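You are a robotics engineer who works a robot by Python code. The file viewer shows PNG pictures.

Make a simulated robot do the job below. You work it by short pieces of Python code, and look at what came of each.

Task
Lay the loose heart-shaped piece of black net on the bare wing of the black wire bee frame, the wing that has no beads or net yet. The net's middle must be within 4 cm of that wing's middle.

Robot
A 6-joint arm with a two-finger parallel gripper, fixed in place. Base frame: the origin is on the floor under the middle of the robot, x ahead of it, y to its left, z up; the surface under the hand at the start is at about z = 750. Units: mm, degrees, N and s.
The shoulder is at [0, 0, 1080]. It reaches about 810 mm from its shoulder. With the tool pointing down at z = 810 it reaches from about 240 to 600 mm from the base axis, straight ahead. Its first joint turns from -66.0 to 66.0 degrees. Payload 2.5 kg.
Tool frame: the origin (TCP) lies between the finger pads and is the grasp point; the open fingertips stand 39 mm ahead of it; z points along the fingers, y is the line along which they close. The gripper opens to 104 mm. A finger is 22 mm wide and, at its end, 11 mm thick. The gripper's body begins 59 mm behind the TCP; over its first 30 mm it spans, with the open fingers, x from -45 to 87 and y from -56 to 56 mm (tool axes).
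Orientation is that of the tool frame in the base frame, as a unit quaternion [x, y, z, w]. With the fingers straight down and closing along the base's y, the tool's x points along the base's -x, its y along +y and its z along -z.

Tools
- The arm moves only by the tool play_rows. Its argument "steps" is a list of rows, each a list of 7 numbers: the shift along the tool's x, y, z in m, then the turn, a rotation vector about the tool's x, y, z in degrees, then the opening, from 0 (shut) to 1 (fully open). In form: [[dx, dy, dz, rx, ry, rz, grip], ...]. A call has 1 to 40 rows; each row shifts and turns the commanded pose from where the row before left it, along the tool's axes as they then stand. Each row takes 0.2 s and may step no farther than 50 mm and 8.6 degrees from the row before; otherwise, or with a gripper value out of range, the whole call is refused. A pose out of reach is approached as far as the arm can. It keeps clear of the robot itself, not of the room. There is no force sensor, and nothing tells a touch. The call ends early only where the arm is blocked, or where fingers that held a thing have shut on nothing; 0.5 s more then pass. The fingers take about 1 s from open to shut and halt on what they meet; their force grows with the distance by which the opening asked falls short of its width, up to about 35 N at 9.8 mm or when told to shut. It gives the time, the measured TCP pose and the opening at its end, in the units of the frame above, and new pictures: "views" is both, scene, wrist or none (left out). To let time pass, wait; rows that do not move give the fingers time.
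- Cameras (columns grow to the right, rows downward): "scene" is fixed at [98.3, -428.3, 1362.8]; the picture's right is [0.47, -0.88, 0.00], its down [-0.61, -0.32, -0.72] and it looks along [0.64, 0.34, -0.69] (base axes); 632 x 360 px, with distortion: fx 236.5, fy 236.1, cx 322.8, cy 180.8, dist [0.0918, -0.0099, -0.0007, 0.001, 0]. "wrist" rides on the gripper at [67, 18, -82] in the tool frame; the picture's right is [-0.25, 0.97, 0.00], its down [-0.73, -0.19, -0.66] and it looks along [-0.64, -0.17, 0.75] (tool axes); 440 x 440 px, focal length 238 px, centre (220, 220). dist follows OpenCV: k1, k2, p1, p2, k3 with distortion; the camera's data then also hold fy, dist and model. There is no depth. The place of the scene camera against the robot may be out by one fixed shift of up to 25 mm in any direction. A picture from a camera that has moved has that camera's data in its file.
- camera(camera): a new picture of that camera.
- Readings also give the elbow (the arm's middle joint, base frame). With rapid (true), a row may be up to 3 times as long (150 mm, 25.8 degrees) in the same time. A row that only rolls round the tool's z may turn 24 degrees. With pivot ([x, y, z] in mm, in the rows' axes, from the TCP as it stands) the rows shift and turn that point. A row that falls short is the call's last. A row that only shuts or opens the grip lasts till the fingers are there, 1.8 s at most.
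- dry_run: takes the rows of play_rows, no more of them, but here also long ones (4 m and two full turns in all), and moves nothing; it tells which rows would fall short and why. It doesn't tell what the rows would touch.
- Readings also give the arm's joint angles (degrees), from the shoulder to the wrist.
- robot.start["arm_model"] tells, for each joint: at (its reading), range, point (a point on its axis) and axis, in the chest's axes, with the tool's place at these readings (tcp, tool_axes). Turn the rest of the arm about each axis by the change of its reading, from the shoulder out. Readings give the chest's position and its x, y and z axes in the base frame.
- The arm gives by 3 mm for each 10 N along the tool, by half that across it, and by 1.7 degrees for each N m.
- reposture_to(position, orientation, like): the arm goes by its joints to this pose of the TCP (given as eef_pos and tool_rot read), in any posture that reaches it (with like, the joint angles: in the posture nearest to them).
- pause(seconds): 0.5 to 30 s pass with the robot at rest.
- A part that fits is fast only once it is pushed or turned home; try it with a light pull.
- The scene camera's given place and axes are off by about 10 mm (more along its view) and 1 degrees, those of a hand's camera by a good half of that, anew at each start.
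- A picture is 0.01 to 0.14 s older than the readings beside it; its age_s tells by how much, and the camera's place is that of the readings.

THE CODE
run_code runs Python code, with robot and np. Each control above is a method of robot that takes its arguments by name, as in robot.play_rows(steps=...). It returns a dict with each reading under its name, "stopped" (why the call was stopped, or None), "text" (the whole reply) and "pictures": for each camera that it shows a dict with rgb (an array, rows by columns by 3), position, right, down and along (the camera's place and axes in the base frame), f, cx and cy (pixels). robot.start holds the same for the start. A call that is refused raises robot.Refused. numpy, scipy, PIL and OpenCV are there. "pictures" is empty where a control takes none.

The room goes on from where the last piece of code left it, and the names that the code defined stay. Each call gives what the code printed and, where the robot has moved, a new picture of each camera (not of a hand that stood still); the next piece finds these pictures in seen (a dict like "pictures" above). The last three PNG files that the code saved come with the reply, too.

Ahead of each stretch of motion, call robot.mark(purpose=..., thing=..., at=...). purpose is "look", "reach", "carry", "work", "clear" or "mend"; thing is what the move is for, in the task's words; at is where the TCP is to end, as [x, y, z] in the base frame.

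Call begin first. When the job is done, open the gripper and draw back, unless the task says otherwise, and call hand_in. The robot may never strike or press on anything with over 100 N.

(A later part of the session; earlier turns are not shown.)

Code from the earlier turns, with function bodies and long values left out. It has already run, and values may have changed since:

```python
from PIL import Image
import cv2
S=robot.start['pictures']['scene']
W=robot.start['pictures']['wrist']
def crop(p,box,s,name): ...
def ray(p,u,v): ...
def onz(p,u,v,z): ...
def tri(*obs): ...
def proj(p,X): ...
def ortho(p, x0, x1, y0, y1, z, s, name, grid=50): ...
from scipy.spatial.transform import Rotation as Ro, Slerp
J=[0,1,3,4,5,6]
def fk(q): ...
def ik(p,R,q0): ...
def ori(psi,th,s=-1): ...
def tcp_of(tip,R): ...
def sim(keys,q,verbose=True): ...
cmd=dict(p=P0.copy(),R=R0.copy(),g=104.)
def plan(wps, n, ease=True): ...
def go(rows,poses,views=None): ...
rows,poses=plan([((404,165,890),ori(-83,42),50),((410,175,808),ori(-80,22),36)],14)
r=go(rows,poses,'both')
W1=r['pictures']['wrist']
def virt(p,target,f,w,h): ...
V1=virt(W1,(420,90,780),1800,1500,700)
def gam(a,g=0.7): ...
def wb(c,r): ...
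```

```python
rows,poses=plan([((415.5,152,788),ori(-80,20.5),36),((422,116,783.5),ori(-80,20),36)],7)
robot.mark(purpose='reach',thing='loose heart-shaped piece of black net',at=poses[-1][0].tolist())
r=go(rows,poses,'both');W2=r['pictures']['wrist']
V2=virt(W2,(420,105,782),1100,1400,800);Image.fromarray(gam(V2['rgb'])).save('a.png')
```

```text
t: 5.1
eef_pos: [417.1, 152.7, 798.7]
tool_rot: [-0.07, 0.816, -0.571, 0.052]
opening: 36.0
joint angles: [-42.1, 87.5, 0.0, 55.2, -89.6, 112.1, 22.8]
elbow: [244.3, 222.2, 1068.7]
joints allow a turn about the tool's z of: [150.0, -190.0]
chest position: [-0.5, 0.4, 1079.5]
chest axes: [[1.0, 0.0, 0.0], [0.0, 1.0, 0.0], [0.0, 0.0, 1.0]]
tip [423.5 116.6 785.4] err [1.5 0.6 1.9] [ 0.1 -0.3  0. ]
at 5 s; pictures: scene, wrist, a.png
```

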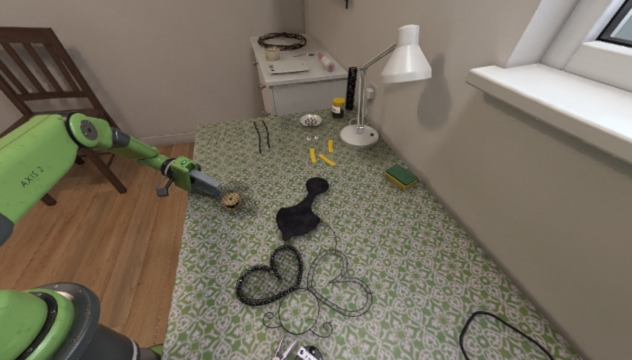

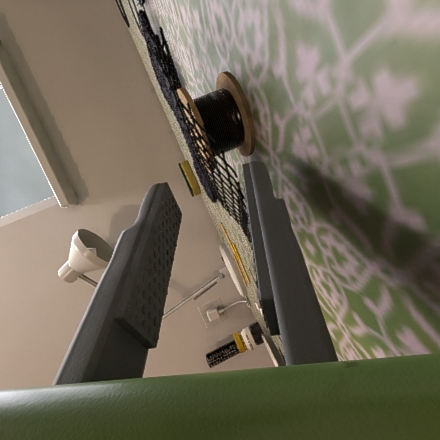

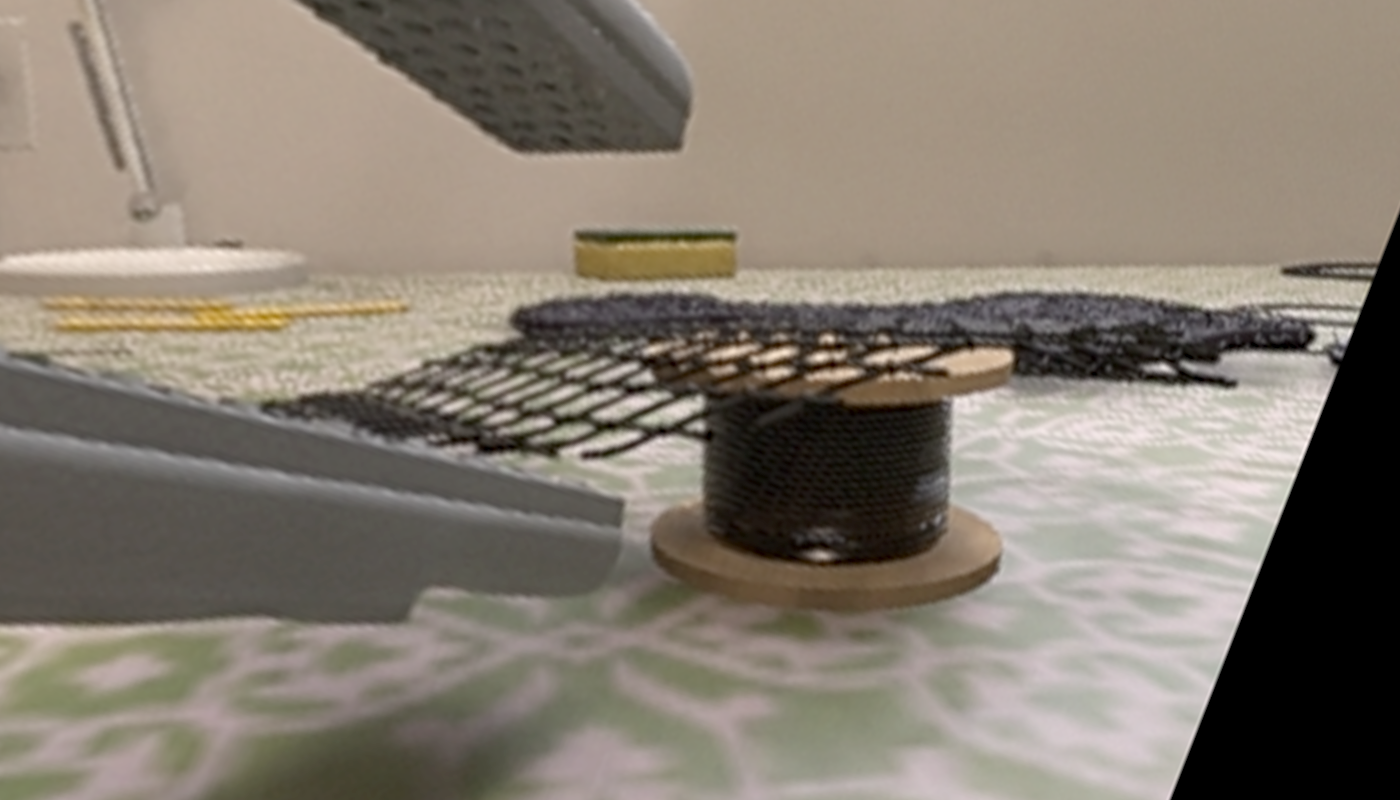

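```python
r=go([[0,0,0,0,0,0,0]],[(cmd['p'],cmd['R'],0.)],'both');W3=r['pictures']['wrist']
V3=virt(W3,(420,105,782),1100,1400,800);Image.fromarray(gam(V3['rgb'])).save('a.png')
```

```text
t: 6.0
eef_pos: [417.1, 152.7, 798.7]
tool_rot: [-0.071, 0.815, -0.572, 0.053]
opening: 1.3
joint angles: [-42.1, 87.5, 0.0, 55.2, -89.6, 112.1, 22.8]
elbow: [244.3, 222.2, 1068.7]
joints allow a turn about the tool's z of: [150.0, -190.0]
chest position: [-0.5, 0.4, 1079.5]
chest axes: [[1.0, 0.0, 0.0], [0.0, 1.0, 0.0], [0.0, 0.0, 1.0]]
tip [423.6 116.6 785.5] err [1.5 0.6 1.9] [-0.1 -0.3  0.2]
at 6 s; pictures: scene, wrist, a.png
```

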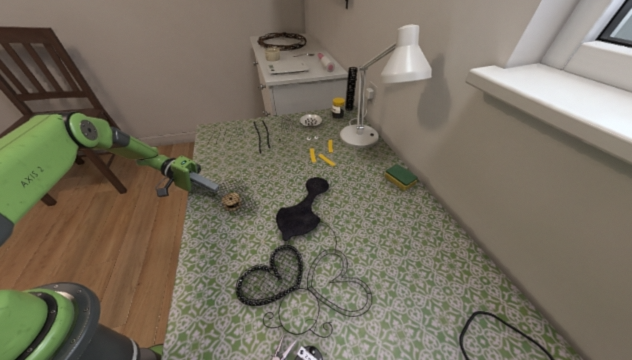

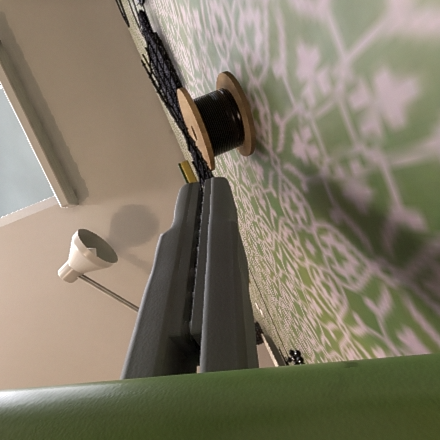

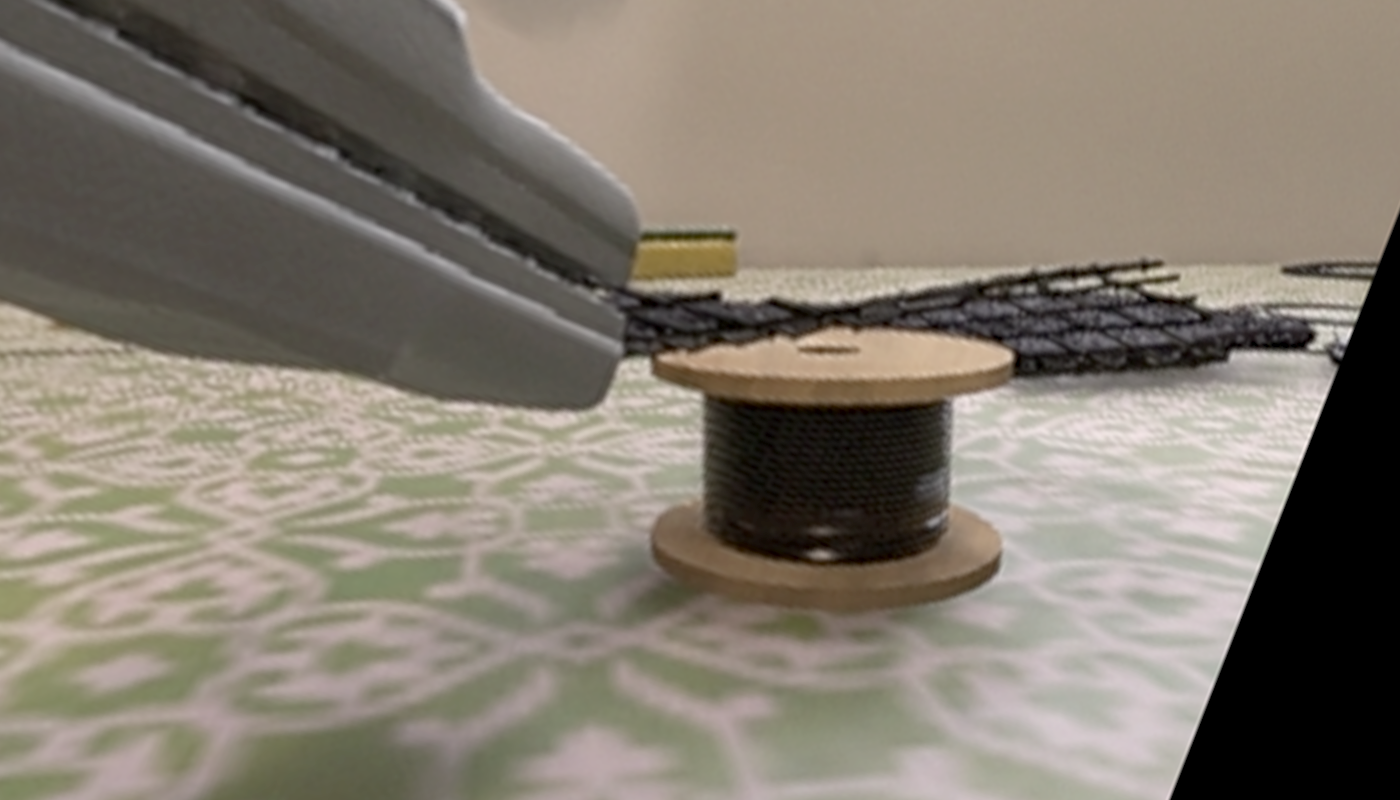

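```python
wing=np.array([(480-r_/3,-130-c/3) for c,r_ in[(447,546),(410,485),(385,400),(384,320),(398,250),(420,205),(465,168),(520,156),(580,170),(625,215),(650,280),(640,346),(700,312),(760,299),(820,310),(875,352),(902,420),(885,490),(835,545),(760,575),(660,579),(550,569)]])
net=np.array([(530-r_/4,170-(c-880)/4) for c,r_ in[(1045,575),(1012,497),(997,410),(998,328),(1012,245),(1060,175),(1110,143),(1165,135),(1270,158),(1312,197),(1328,245),(1325,335),(1385,325),(1470,305),(1545,335),(1608,390),(1628,440),(1620,520),(1548,615),(1440,650),(1365,652),(1260,640),(1160,622)]])
def cen(P):
    m=cv2.moments(P.astype('float32'));return np.array([m['m10'],m['m01']])/m['m00'],np.degrees(0.5*np.arctan2(2*m['mu11'],m['mu20']-m['mu02'])),m['m00']
print(cen(wing),cen(net),(wing.max(0)+wing.min(0))/2,(net.max(0)+net.min(0))/2)
cw,aw,_=cen(wing);cn,an,_=cen(net);da=aw-an
Rz=Ro.from_euler('z',da,degrees=True).as_matrix()[:2,:2]
G=cw+Rz@(np.array([423.6,116.6])-cn);print('turn',da,'pinch goal',G)
rows,poses=plan([((420,112,860),ori(-80,20),0),((408,60,915),ori(-79,20),0),((368,-130,915),ori(-76,21),0),((G[0],G[1],890),ori(-80+da,22),0)],24)
print(robot.dry_run(steps=rows)['text']);print(np.array([[np.linalg.norm(r[:3])*1000,np.linalg.norm(r[3:6])] for r in rows]).max(0))
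q=sim([(cmd['p'],cmd['R'])]+[p[:2] for p in poses[5::6]]+[(tcp_of((*G,762),ori(-80+da,38)),ori(-80+da,38))],np.array(r['joint angles'])[J])
```

```text
(array([ 348. , -334.9]), np.float64(65.57240098429452), 16844.887992010918) (array([424.4,  69.8]), np.float64(64.5789902703917), 14300.75) [ 357.5 -344.3] [431.6  61.9]
turn 0.9934107139028185 pinch goal [ 346.4 -288.1]
every row is in reach
[31.1  0.5]
[412.2 143.3 887.9] [-41.6  71.4  71.7 -89.5 111.2  23.1] 0.0 [[377.0, 336.0, 959.0], [388.0, 277.0, 937.0]]
[378.5   0.  928.7] [-29.5  53.8 109.4 -94.4  89.5  47. ] 0.0 [[336.0, 191.0, 1002.0], [349.0, 132.0, 979.0]]
[ 349.4 -163.7  923. ] [  -4.7   50.5  127.6 -120.3   80.8   64.9] 0.0 [[307.0, 26.0, 999.0], [320.0, -33.0, 976.0]]
[ 339.5 -252.6  904.6] [  11.8   53.7  126.3 -135.7   80.4   67.1] 0.0 [[303.0, -63.0, 983.0], [314.0, -121.0, 959.0]]
[ 340.5 -258.   786. ] [  17.4   66.6  116.9 -137.7   62.9   76.8] 0.0 [[309.0, -97.0, 914.0], [319.0, -146.0, 875.0]]
at 6 s; pictures: scene, wrist
```

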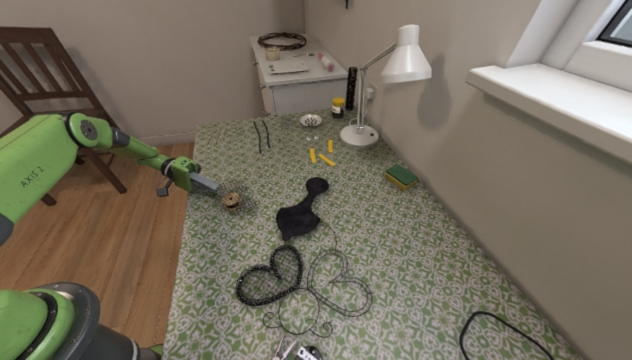

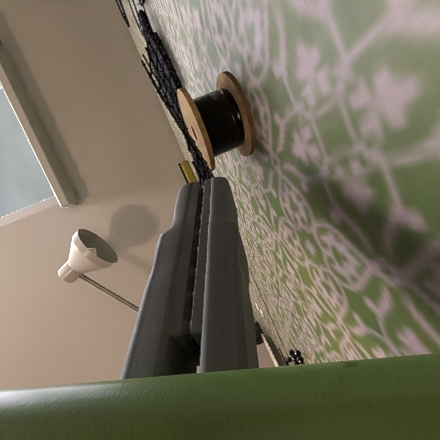

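```python
rows,poses=plan([((421,114,860),ori(-80,20),0),((408,60,915),ori(-79,20),0),((372,-130,915),ori(-77.5,20),0),((347,-303,880),ori(-76,20),0)],24)
robot.mark(purpose='carry',thing='loose heart-shaped piece of black net',at=poses[-1][0].tolist())
r=go(rows,poses,'both');W4=r['pictures']['wrist'];S4=r['pictures']['scene']
V4=virt(W4,(355,-335,820),750,1300,1000);Image.fromarray(gam(V4['rgb'])).save('a.png')
crop(S4,(200,170,420,360),5,'b.png')
```

```text
t: 11.3
eef_pos: [338.9, -266.6, 894.8]
tool_rot: [-0.099, 0.812, -0.571, 0.071]
opening: 1.3
joint angles: [14.6, 56.9, 0.0, 126.7, -144.4, 85.5, 68.6]
elbow: [280.0, -77.0, 1236.9]
joints allow a turn about the tool's z of: [100.0, -240.0]
chest position: [-0.5, 0.4, 1079.5]
chest axes: [[1.0, 0.0, 0.0], [0.0, 1.0, 0.0], [0.0, 0.0, 1.0]]
tip [ 347.8 -302.2  881.6] err [0.8 0.8 1.5] [-0.2 -0.2 -0. ]
at 11 s; pictures: scene, wrist, a.png, b.png
```

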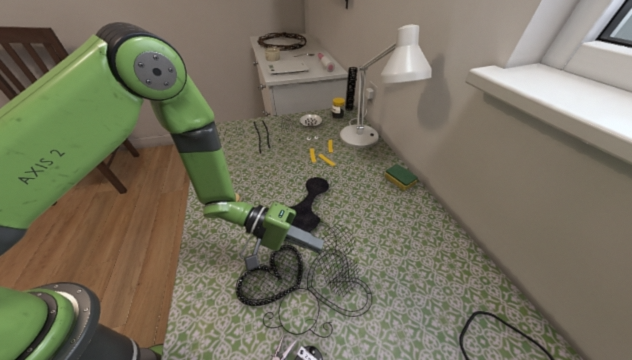

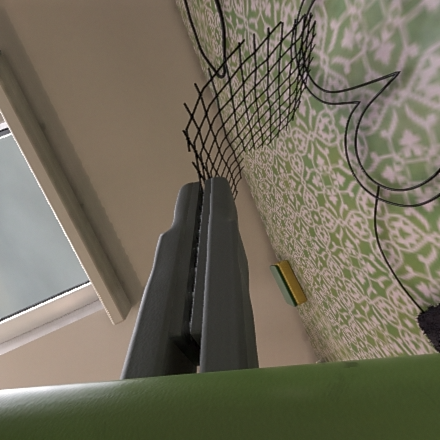

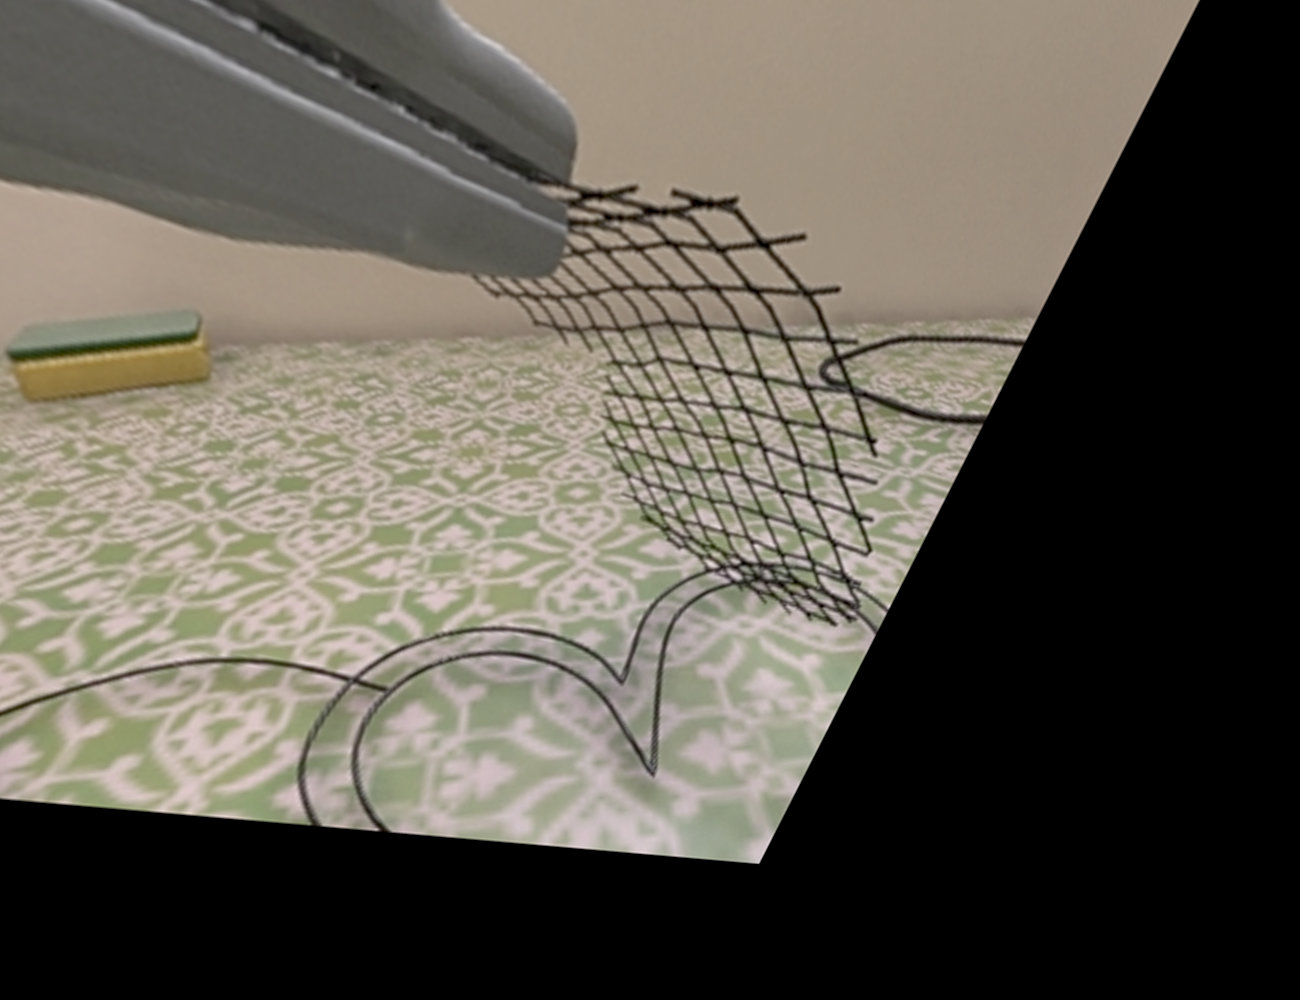

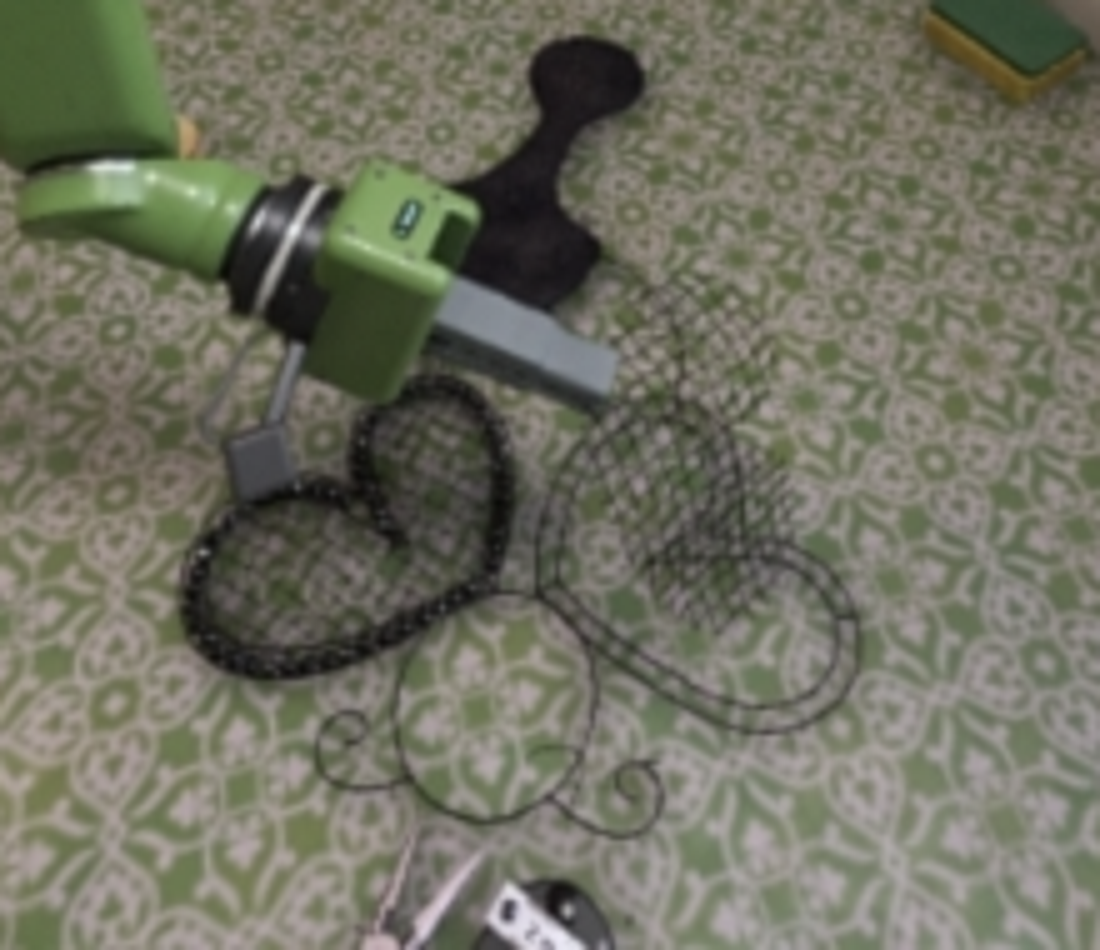

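```python
def sb(c,r_): return (S4,200+c/5-.5,170+r_/5-.5)
for a in[(690,622),(715,628),(745,605)]:
    for b in[(835,623),(790,608),(750,585)]: print(a,b,tri(sb(*a),(V4,*b)))
print('inner notch',tri(sb(648,563),(V4,653,773)),onz(V4,653,773,752))
print('outer notch',tri(sb(712,535),(V4,623,682)),onz(V4,623,682,752))
print('junction',tri(sb(678,415),(V4,388,688)),onz(V4,388,688,752))
print('tip in scene',(proj(S4,[347.8,-302.2,881.6])-[200,170])*5)
ortho(W4,250,480,-480,-230,752,4,'a.png')
print('beads',tri((S,190+480/5-.5,160+432/5-.5),(W,53,115)))
```

```text
(690, 622) (835, 623) (array([ 309.4, -355.9,  789.1]), [1.2, 1.2])
(690, 622) (790, 608) (array([ 316. , -354.5,  787.9]), [7.0, 7.0])
(690, 622) (750, 585) (array([ 321.1, -352.8,  790.6]), [13.0, 13.0])
(715, 628) (835, 623) (array([ 314.3, -366.4,  781.3]), [0.2, 0.2])
(715, 628) (790, 608) (array([ 321.4, -365.1,  779.8]), [6.4, 6.4])
(715, 628) (750, 585) (array([ 327. , -363.3,  782.6]), [12.8, 12.8])
(745, 605) (835, 623) (array([ 324.3, -375. ,  777.1]), [6.9, 6.9])
(745, 605) (790, 608) (array([ 332.3, -374.2,  774.5]), [0.4, 0.4])
(745, 605) (750, 585) (array([ 338.8, -372.8,  776.5]), [6.4, 6.4])
inner notch (array([ 340.8, -319.3,  746.1]), [1.1, 1.1]) [ 338.8 -315.1  752. ]
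outer notch (array([ 369.6, -342.3,  746.6]), [1.6, 1.6]) [ 367.5 -337.7  752. ]
junction (array([ 423.8, -296. ,  747. ]), [3.2, 3.2]) [ 422.4 -292.4  752. ]
tip in scene [624.2 393.7]
beads (array([ 366.4, -172.8,  771.9]), [4.5, 4.5])
at 11 s; pictures: a.png
```

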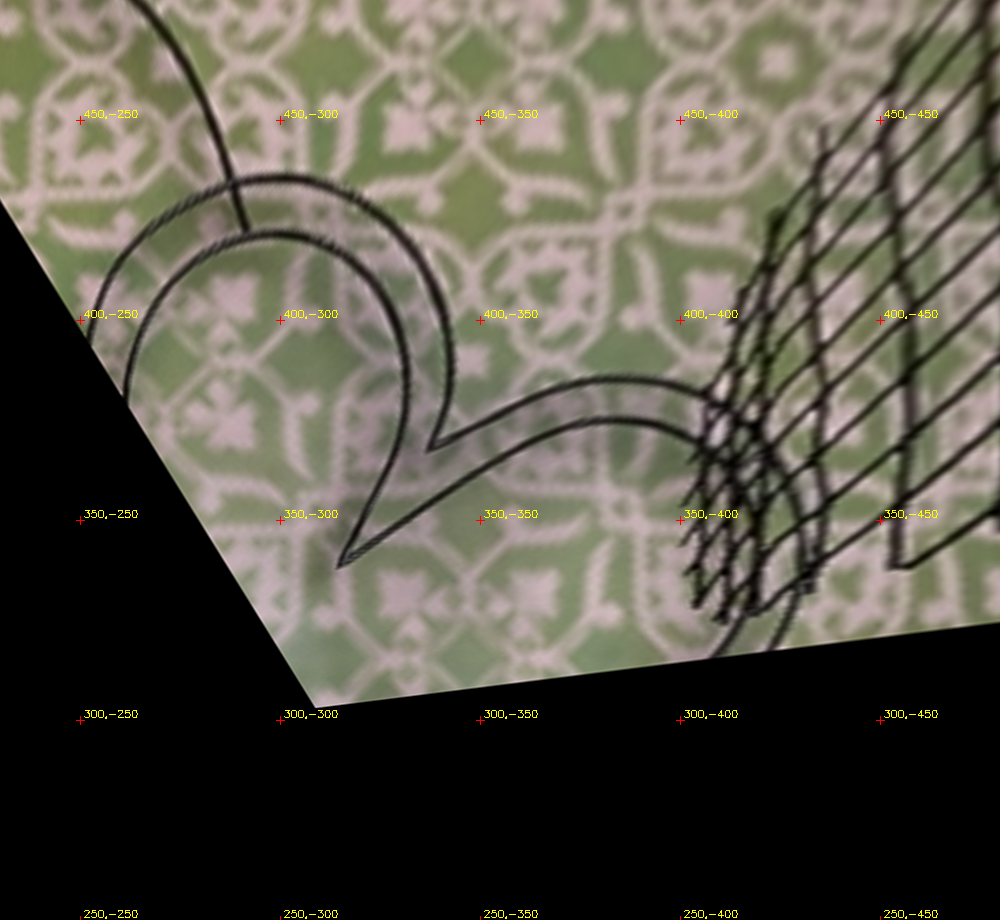

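```python
rows,poses=plan([((354,-342,874),ori(-76,20),0),((356,-354,853),ori(-76,22),0),((352,-320,829),ori(-76,29),0),((348,-299,798),ori(-76,34),0),((345.5,-289,768),ori(-76,35),0)],20)
d=robot.dry_run(steps=rows);print(d['text'])
assert 'every row' in d['text']
robot.mark(purpose='carry',thing='loose heart-shaped piece of black net',at=poses[-1][0].tolist())
r=go(rows,poses,'both');W5=r['pictures']['wrist'];S5=r['pictures']['scene']
V5=virt(W5,(355,-320,755),900,1400,800);Image.fromarray(gam(V5['rgb'])).save('a.png')
ortho(S5,180,480,-480,-180,753,3.5,'b.png')
```

```text
every row is in reach
t: 15.6
eef_pos: [339.1, -256.5, 794.2]
tool_rot: [-0.105, 0.879, -0.461, 0.057]
opening: 1.3
joint angles: [17.0, 67.1, 0.0, 119.3, -143.4, 69.1, 77.6]
elbow: [301.5, -92.6, 1183.6]
joints allow a turn about the tool's z of: [90.0, -250.0]
chest position: [-0.5, 0.4, 1079.5]
chest axes: [[1.0, 0.0, 0.0], [0.0, 1.0, 0.0], [0.0, 0.0, 1.0]]
tip [ 346.8 -287.7  772. ] err [1.3 1.5 3.8] [-0.3 -0.3 -0.3]
at 16 s; pictures: scene, wrist, a.png, b.png
```

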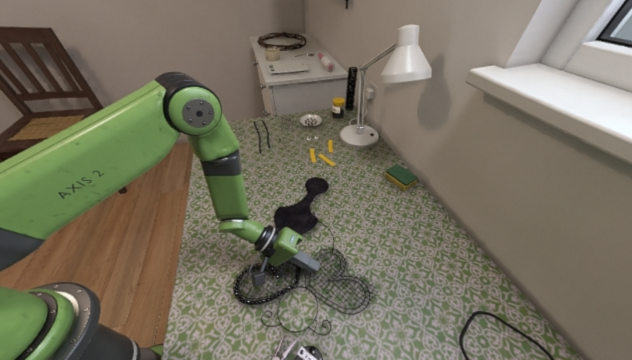

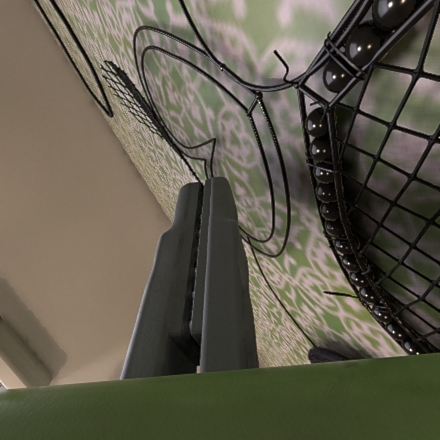

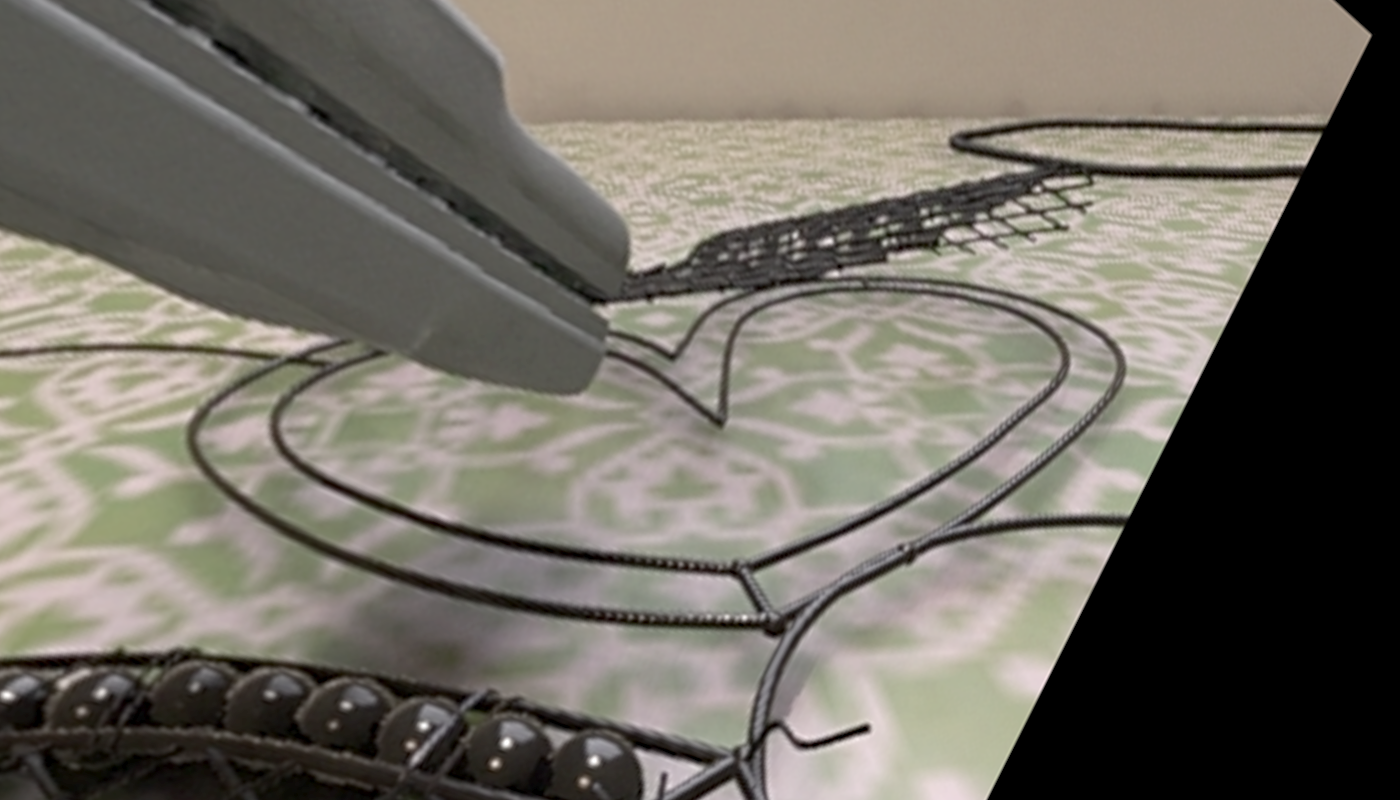

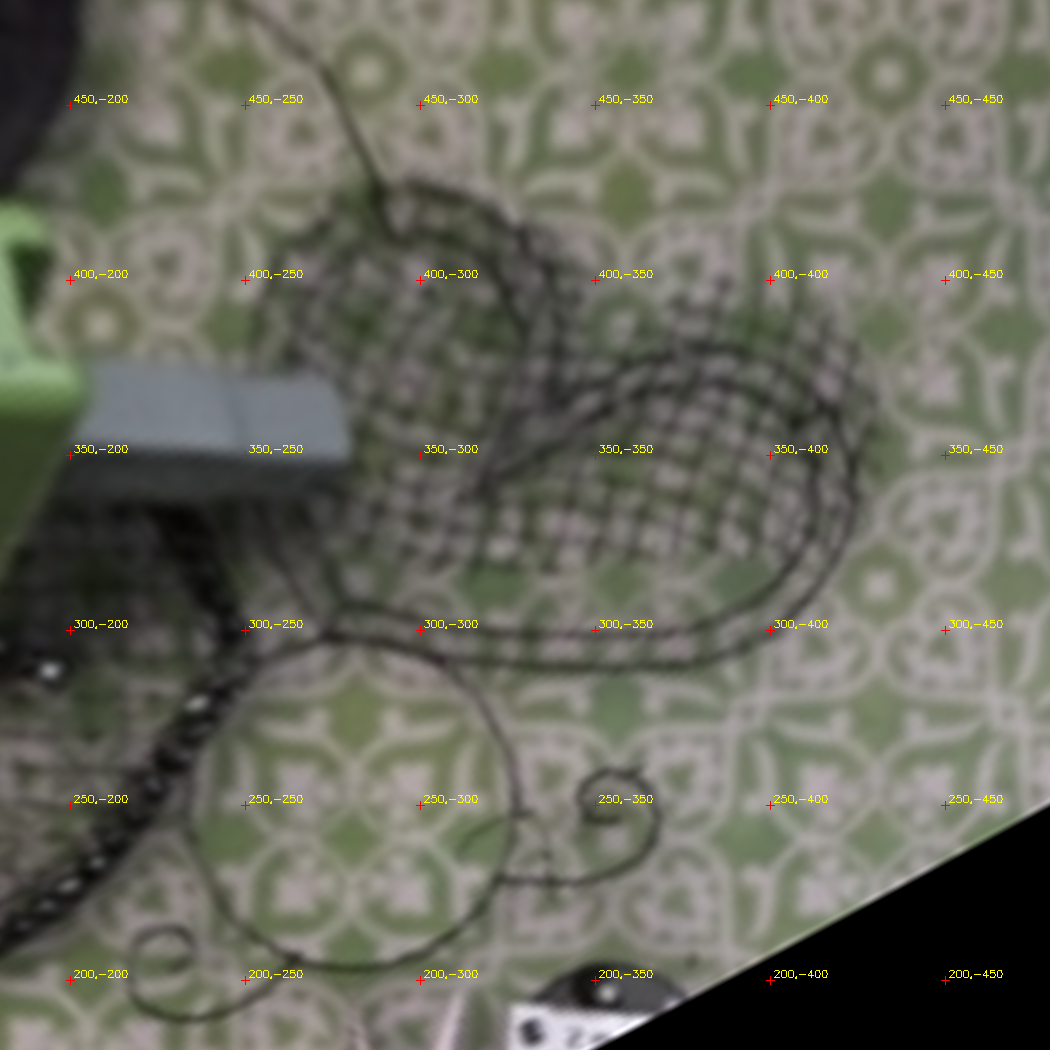

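```python
W6=seen['wrist'];S6=seen['scene']
V6=virt(W6,(355,-320,755),900,1400,800);Image.fromarray(gam(V6['rgb'])).save('a.png')
A=Image.fromarray(gam(np.array(S['rgb']))).crop((220,205,385,345)).resize((990,840),Image.BICUBIC)
B=Image.fromarray(gam(np.array(S6['rgb']))).crop((220,205,385,345)).resize((990,840),Image.BICUBIC)
Image.fromarray(np.hstack([np.array(A),np.array(B)])).save('b.png')
Image.fromarray(gam(np.array(W6['rgb']))).resize((1320,1320),Image.BICUBIC).save('c.png')
print(W6['position'])
```

```text
[ 255.6 -196.3  825.6]
at 16 s; pictures: a.png, b.png, c.png
```

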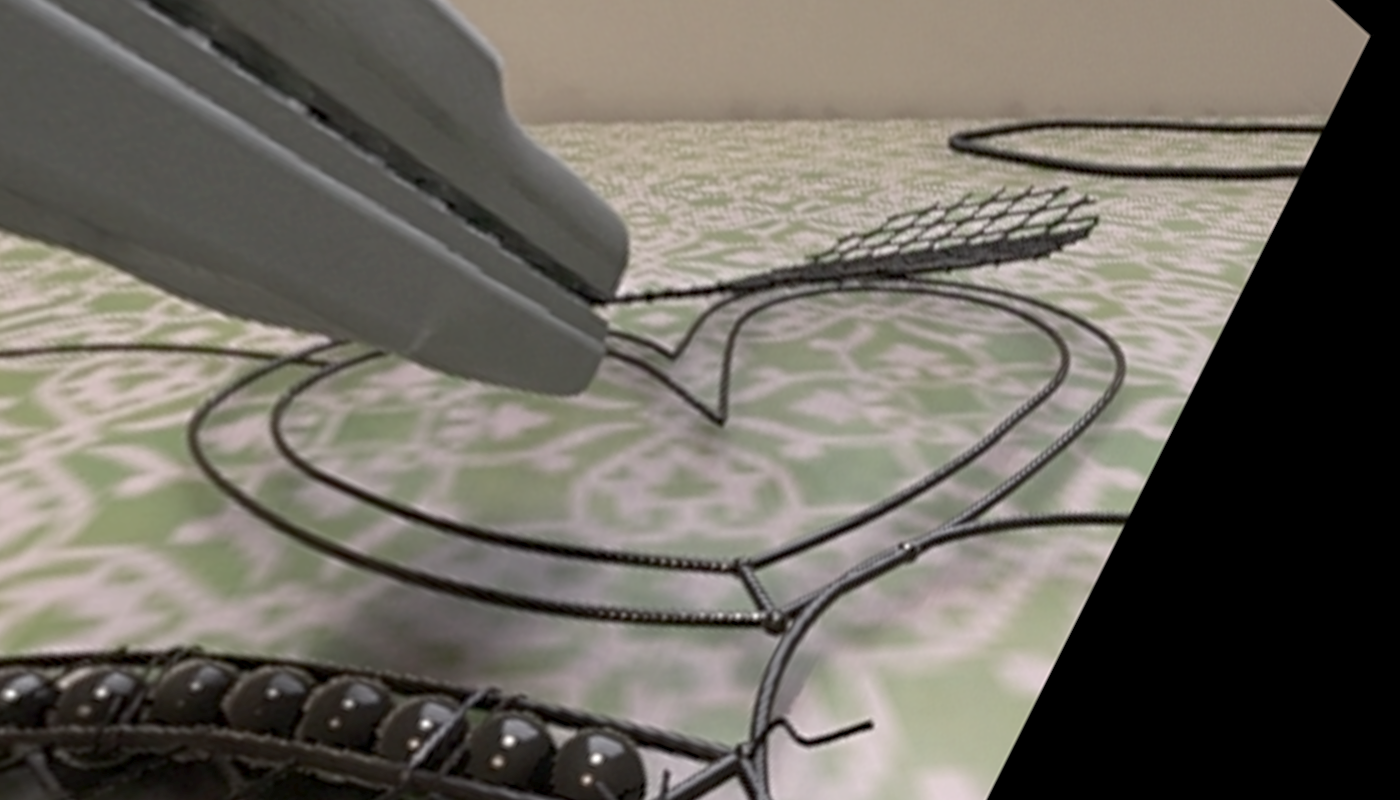

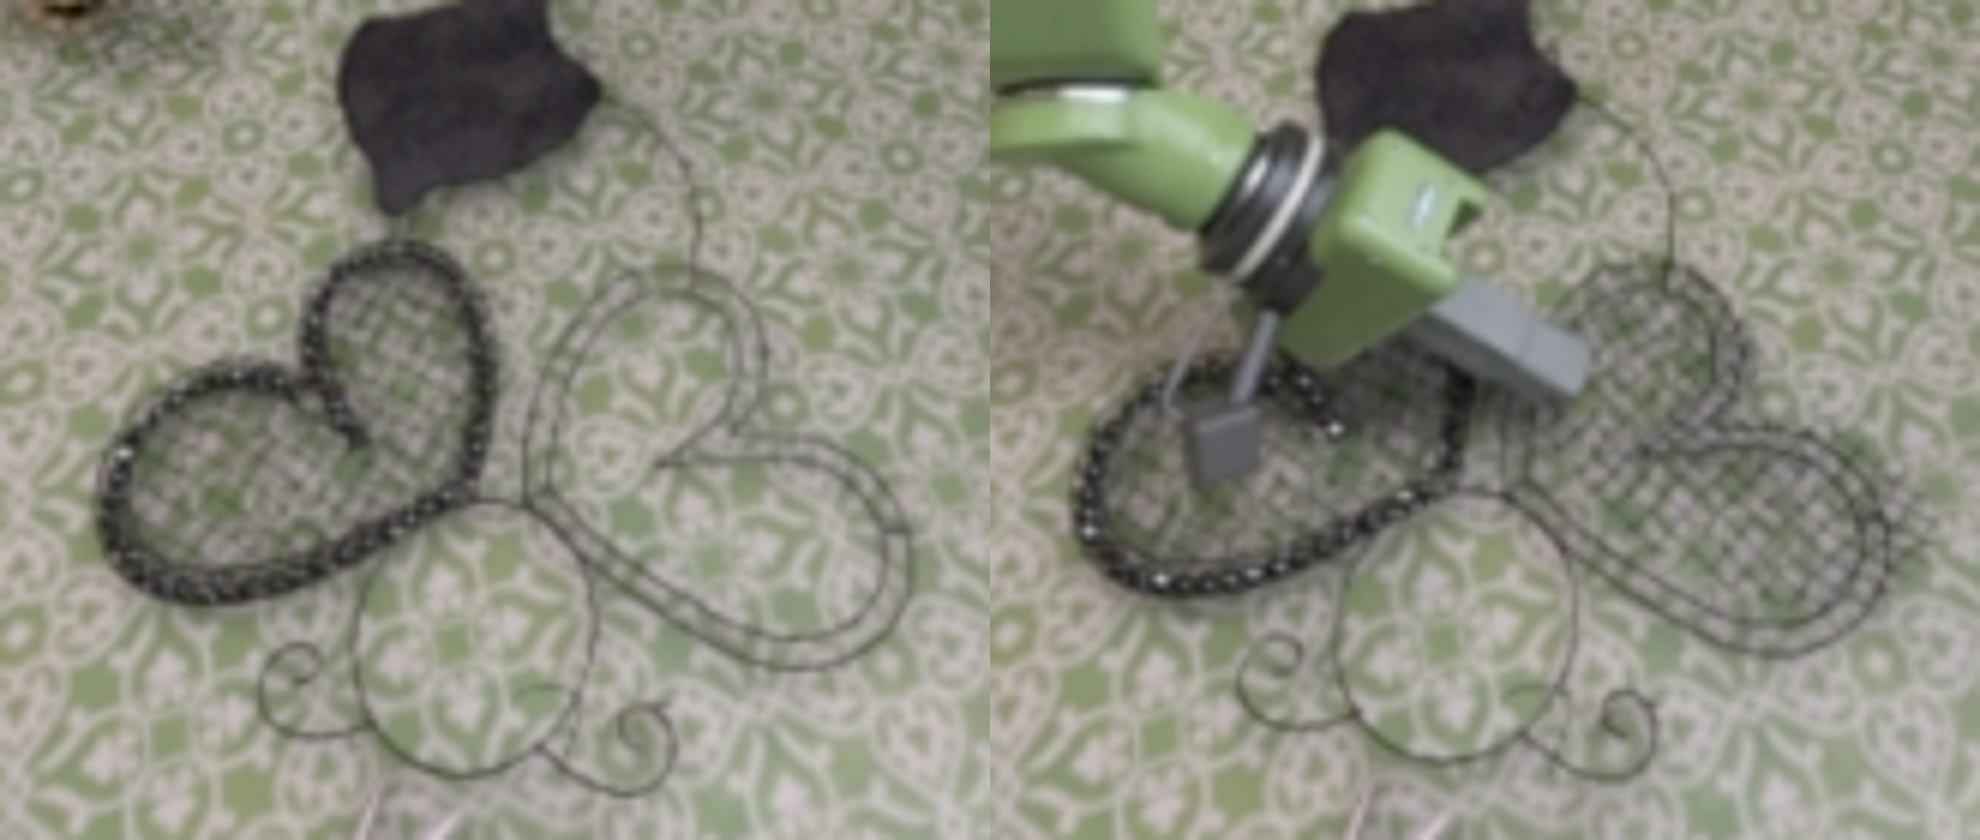

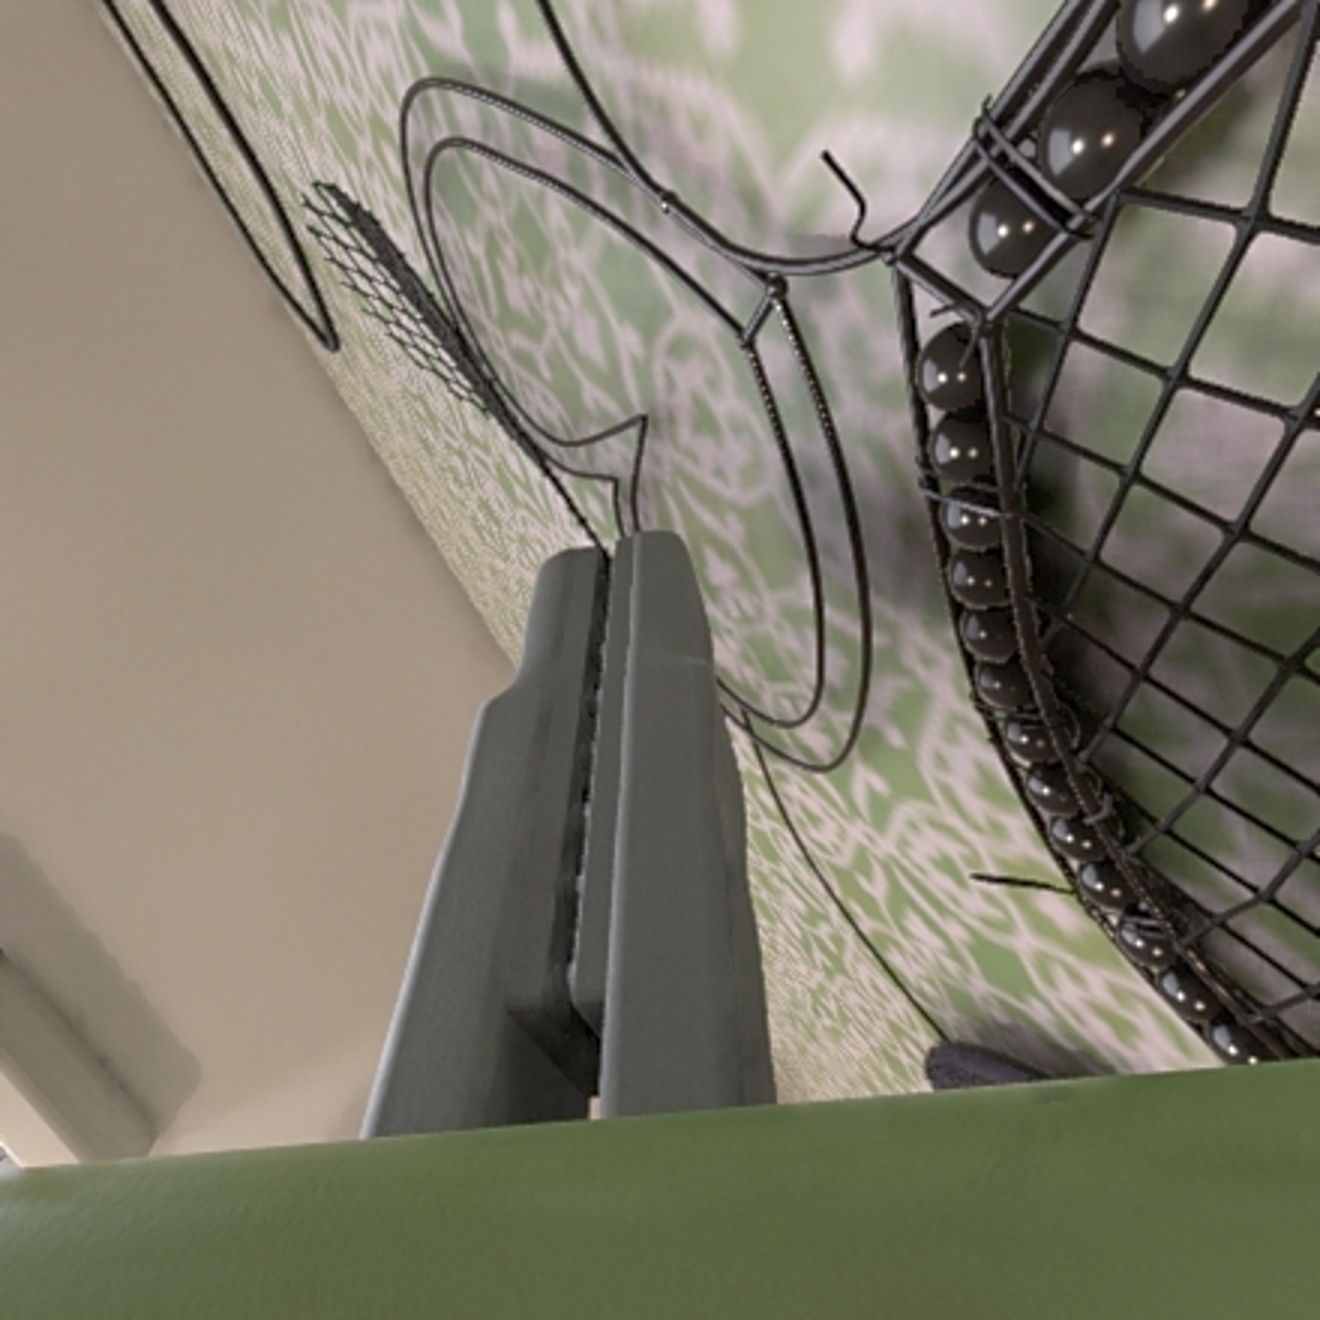

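```python
def s6(c,r_): return (S6,220+(c-990)/6-.5,205+r_/6-.5)
def w6(c,r_): return (W6,c/3-.5,r_/3-.5)
print('wing point',tri(s6(1503,491),w6(776,288)))
print('inner notch',tri(s6(1630,452),w6(646,416)))
print('bead wing point',tri(s6(1452,490),w6(893,257)))
print('lobe right',tri(s6(1800,655),(V6,1124,368)))
for a in[(1880,595),(1850,600),(1915,560),(1935,520)]:
    print(a,tri(s6(*a),(V6,1098,220)),tri(s6(*a),(V6,1060,188)))
Rm=Ro.from_quat(r['tool_rot']).as_matrix();pm=np.array(r['eef_pos'])
print('finger low',pm+Rm@[0,11.6,39],'body low',pm+Rm@[0,56,-59],pm+Rm@[45,56,-59])
a=ortho(W6,240,440,-440,-220,750,4,None);b=ortho(S6,240,440,-440,-220,750,4,None)
Image.fromarray(gam(np.hstack([a,b]))).save('a.png')
```

```text
wing point (array([ 301.3, -271.6,  756. ]), [2.8, 2.8])
inner notch (array([ 339.7, -310.9,  756.3]), [2.7, 2.7])
bead wing point (array([ 292.1, -252.5,  755.6]), [2.9, 2.9])
lobe right (array([ 300.6, -403.9,  749.8]), [1.4, 1.4])
(1880, 595) (array([ 320.7, -424.9,  778.5]), [4.8, 4.8]) (array([ 324.9, -423.9,  783.3]), [1.0, 1.0])
(1850, 600) (array([ 315.8, -415.2,  779.8]), [2.3, 2.3]) (array([ 319.8, -414.2,  784.4]), [3.2, 3.2])
(1915, 560) (array([ 330.2, -433.8,  779.4]), [12.4, 12.4]) (array([ 334.9, -433.1,  784.1]), [6.3, 6.3])
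(1935, 520) (array([ 338.3, -437. ,  781.9]), [20.2, 20.2]) (array([ 343.2, -436.8,  786.3]), [13.9, 13.9])
finger low [ 345.3 -281.2  762.5] body low [ 320.1 -178.4  781.6] [ 276.4 -189.1  781.5]
at 16 s; pictures: a.png
```

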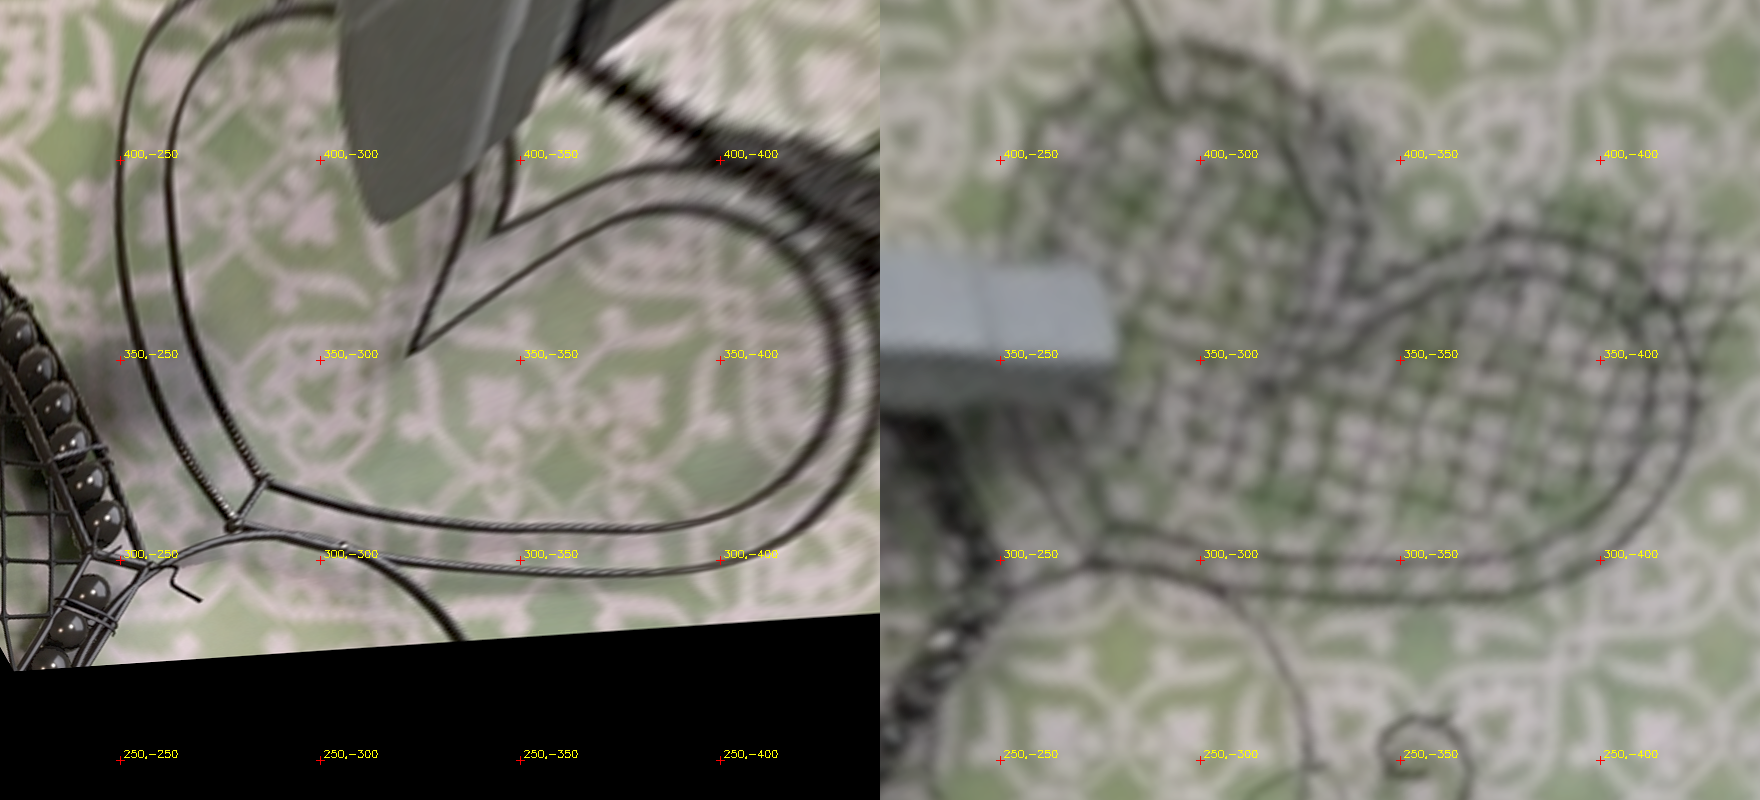

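```python
Rr=cmd['R'];tip0=cmd['p']+39*Rr[:,2]
h=np.array([np.cos(np.radians(-76)),np.sin(np.radians(-76)),0])
pre=[[0,-0.005,0,0,0,0,9/104],[0,-0.004,0,0,0,0,18/104],[0,0,0,0,0,0,18/104]]
cmd['p']=cmd['p']-9*Rr[:,1];cmd['g']=18.;t1=cmd['p']+39*Rr[:,2]
rows,poses=plan([(t1-26*h+[0,0,7],Rr,18),(t1-50*h+[0,0,24],Rr,18)],7)
robot.mark(purpose='clear',thing='loose heart-shaped piece of black net',at=poses[-1][0].tolist())
r=go(pre+rows,poses,'both');W7=r['pictures']['wrist'];S7=r['pictures']['scene']
V7=virt(W7,(355,-300,755),1000,1400,800);Image.fromarray(gam(V7['rgb'])).save('a.png')
ortho(S7,180,480,-480,-180,753,3.5,'b.png')
```

```text
t: 18.3
eef_pos: [327.5, -214.3, 822.3]
tool_rot: [-0.106, 0.88, -0.46, 0.057]
opening: 18.2
joint angles: [9.4, 61.5, 0.0, 127.0, -137.4, 69.1, 80.3]
elbow: [299.6, -50.6, 1214.2]
joints allow a turn about the tool's z of: [90.0, -250.0]
chest position: [-0.5, 0.4, 1079.5]
chest axes: [[1.0, 0.0, 0.0], [0.0, 1.0, 0.0], [0.0, 0.0, 1.0]]
tip [ 335.2 -245.4  800.1] err [0.6 0.2 0.6] [-0.2 -0.2 -0.2]
at 18 s; pictures: scene, wrist, a.png, b.png
```

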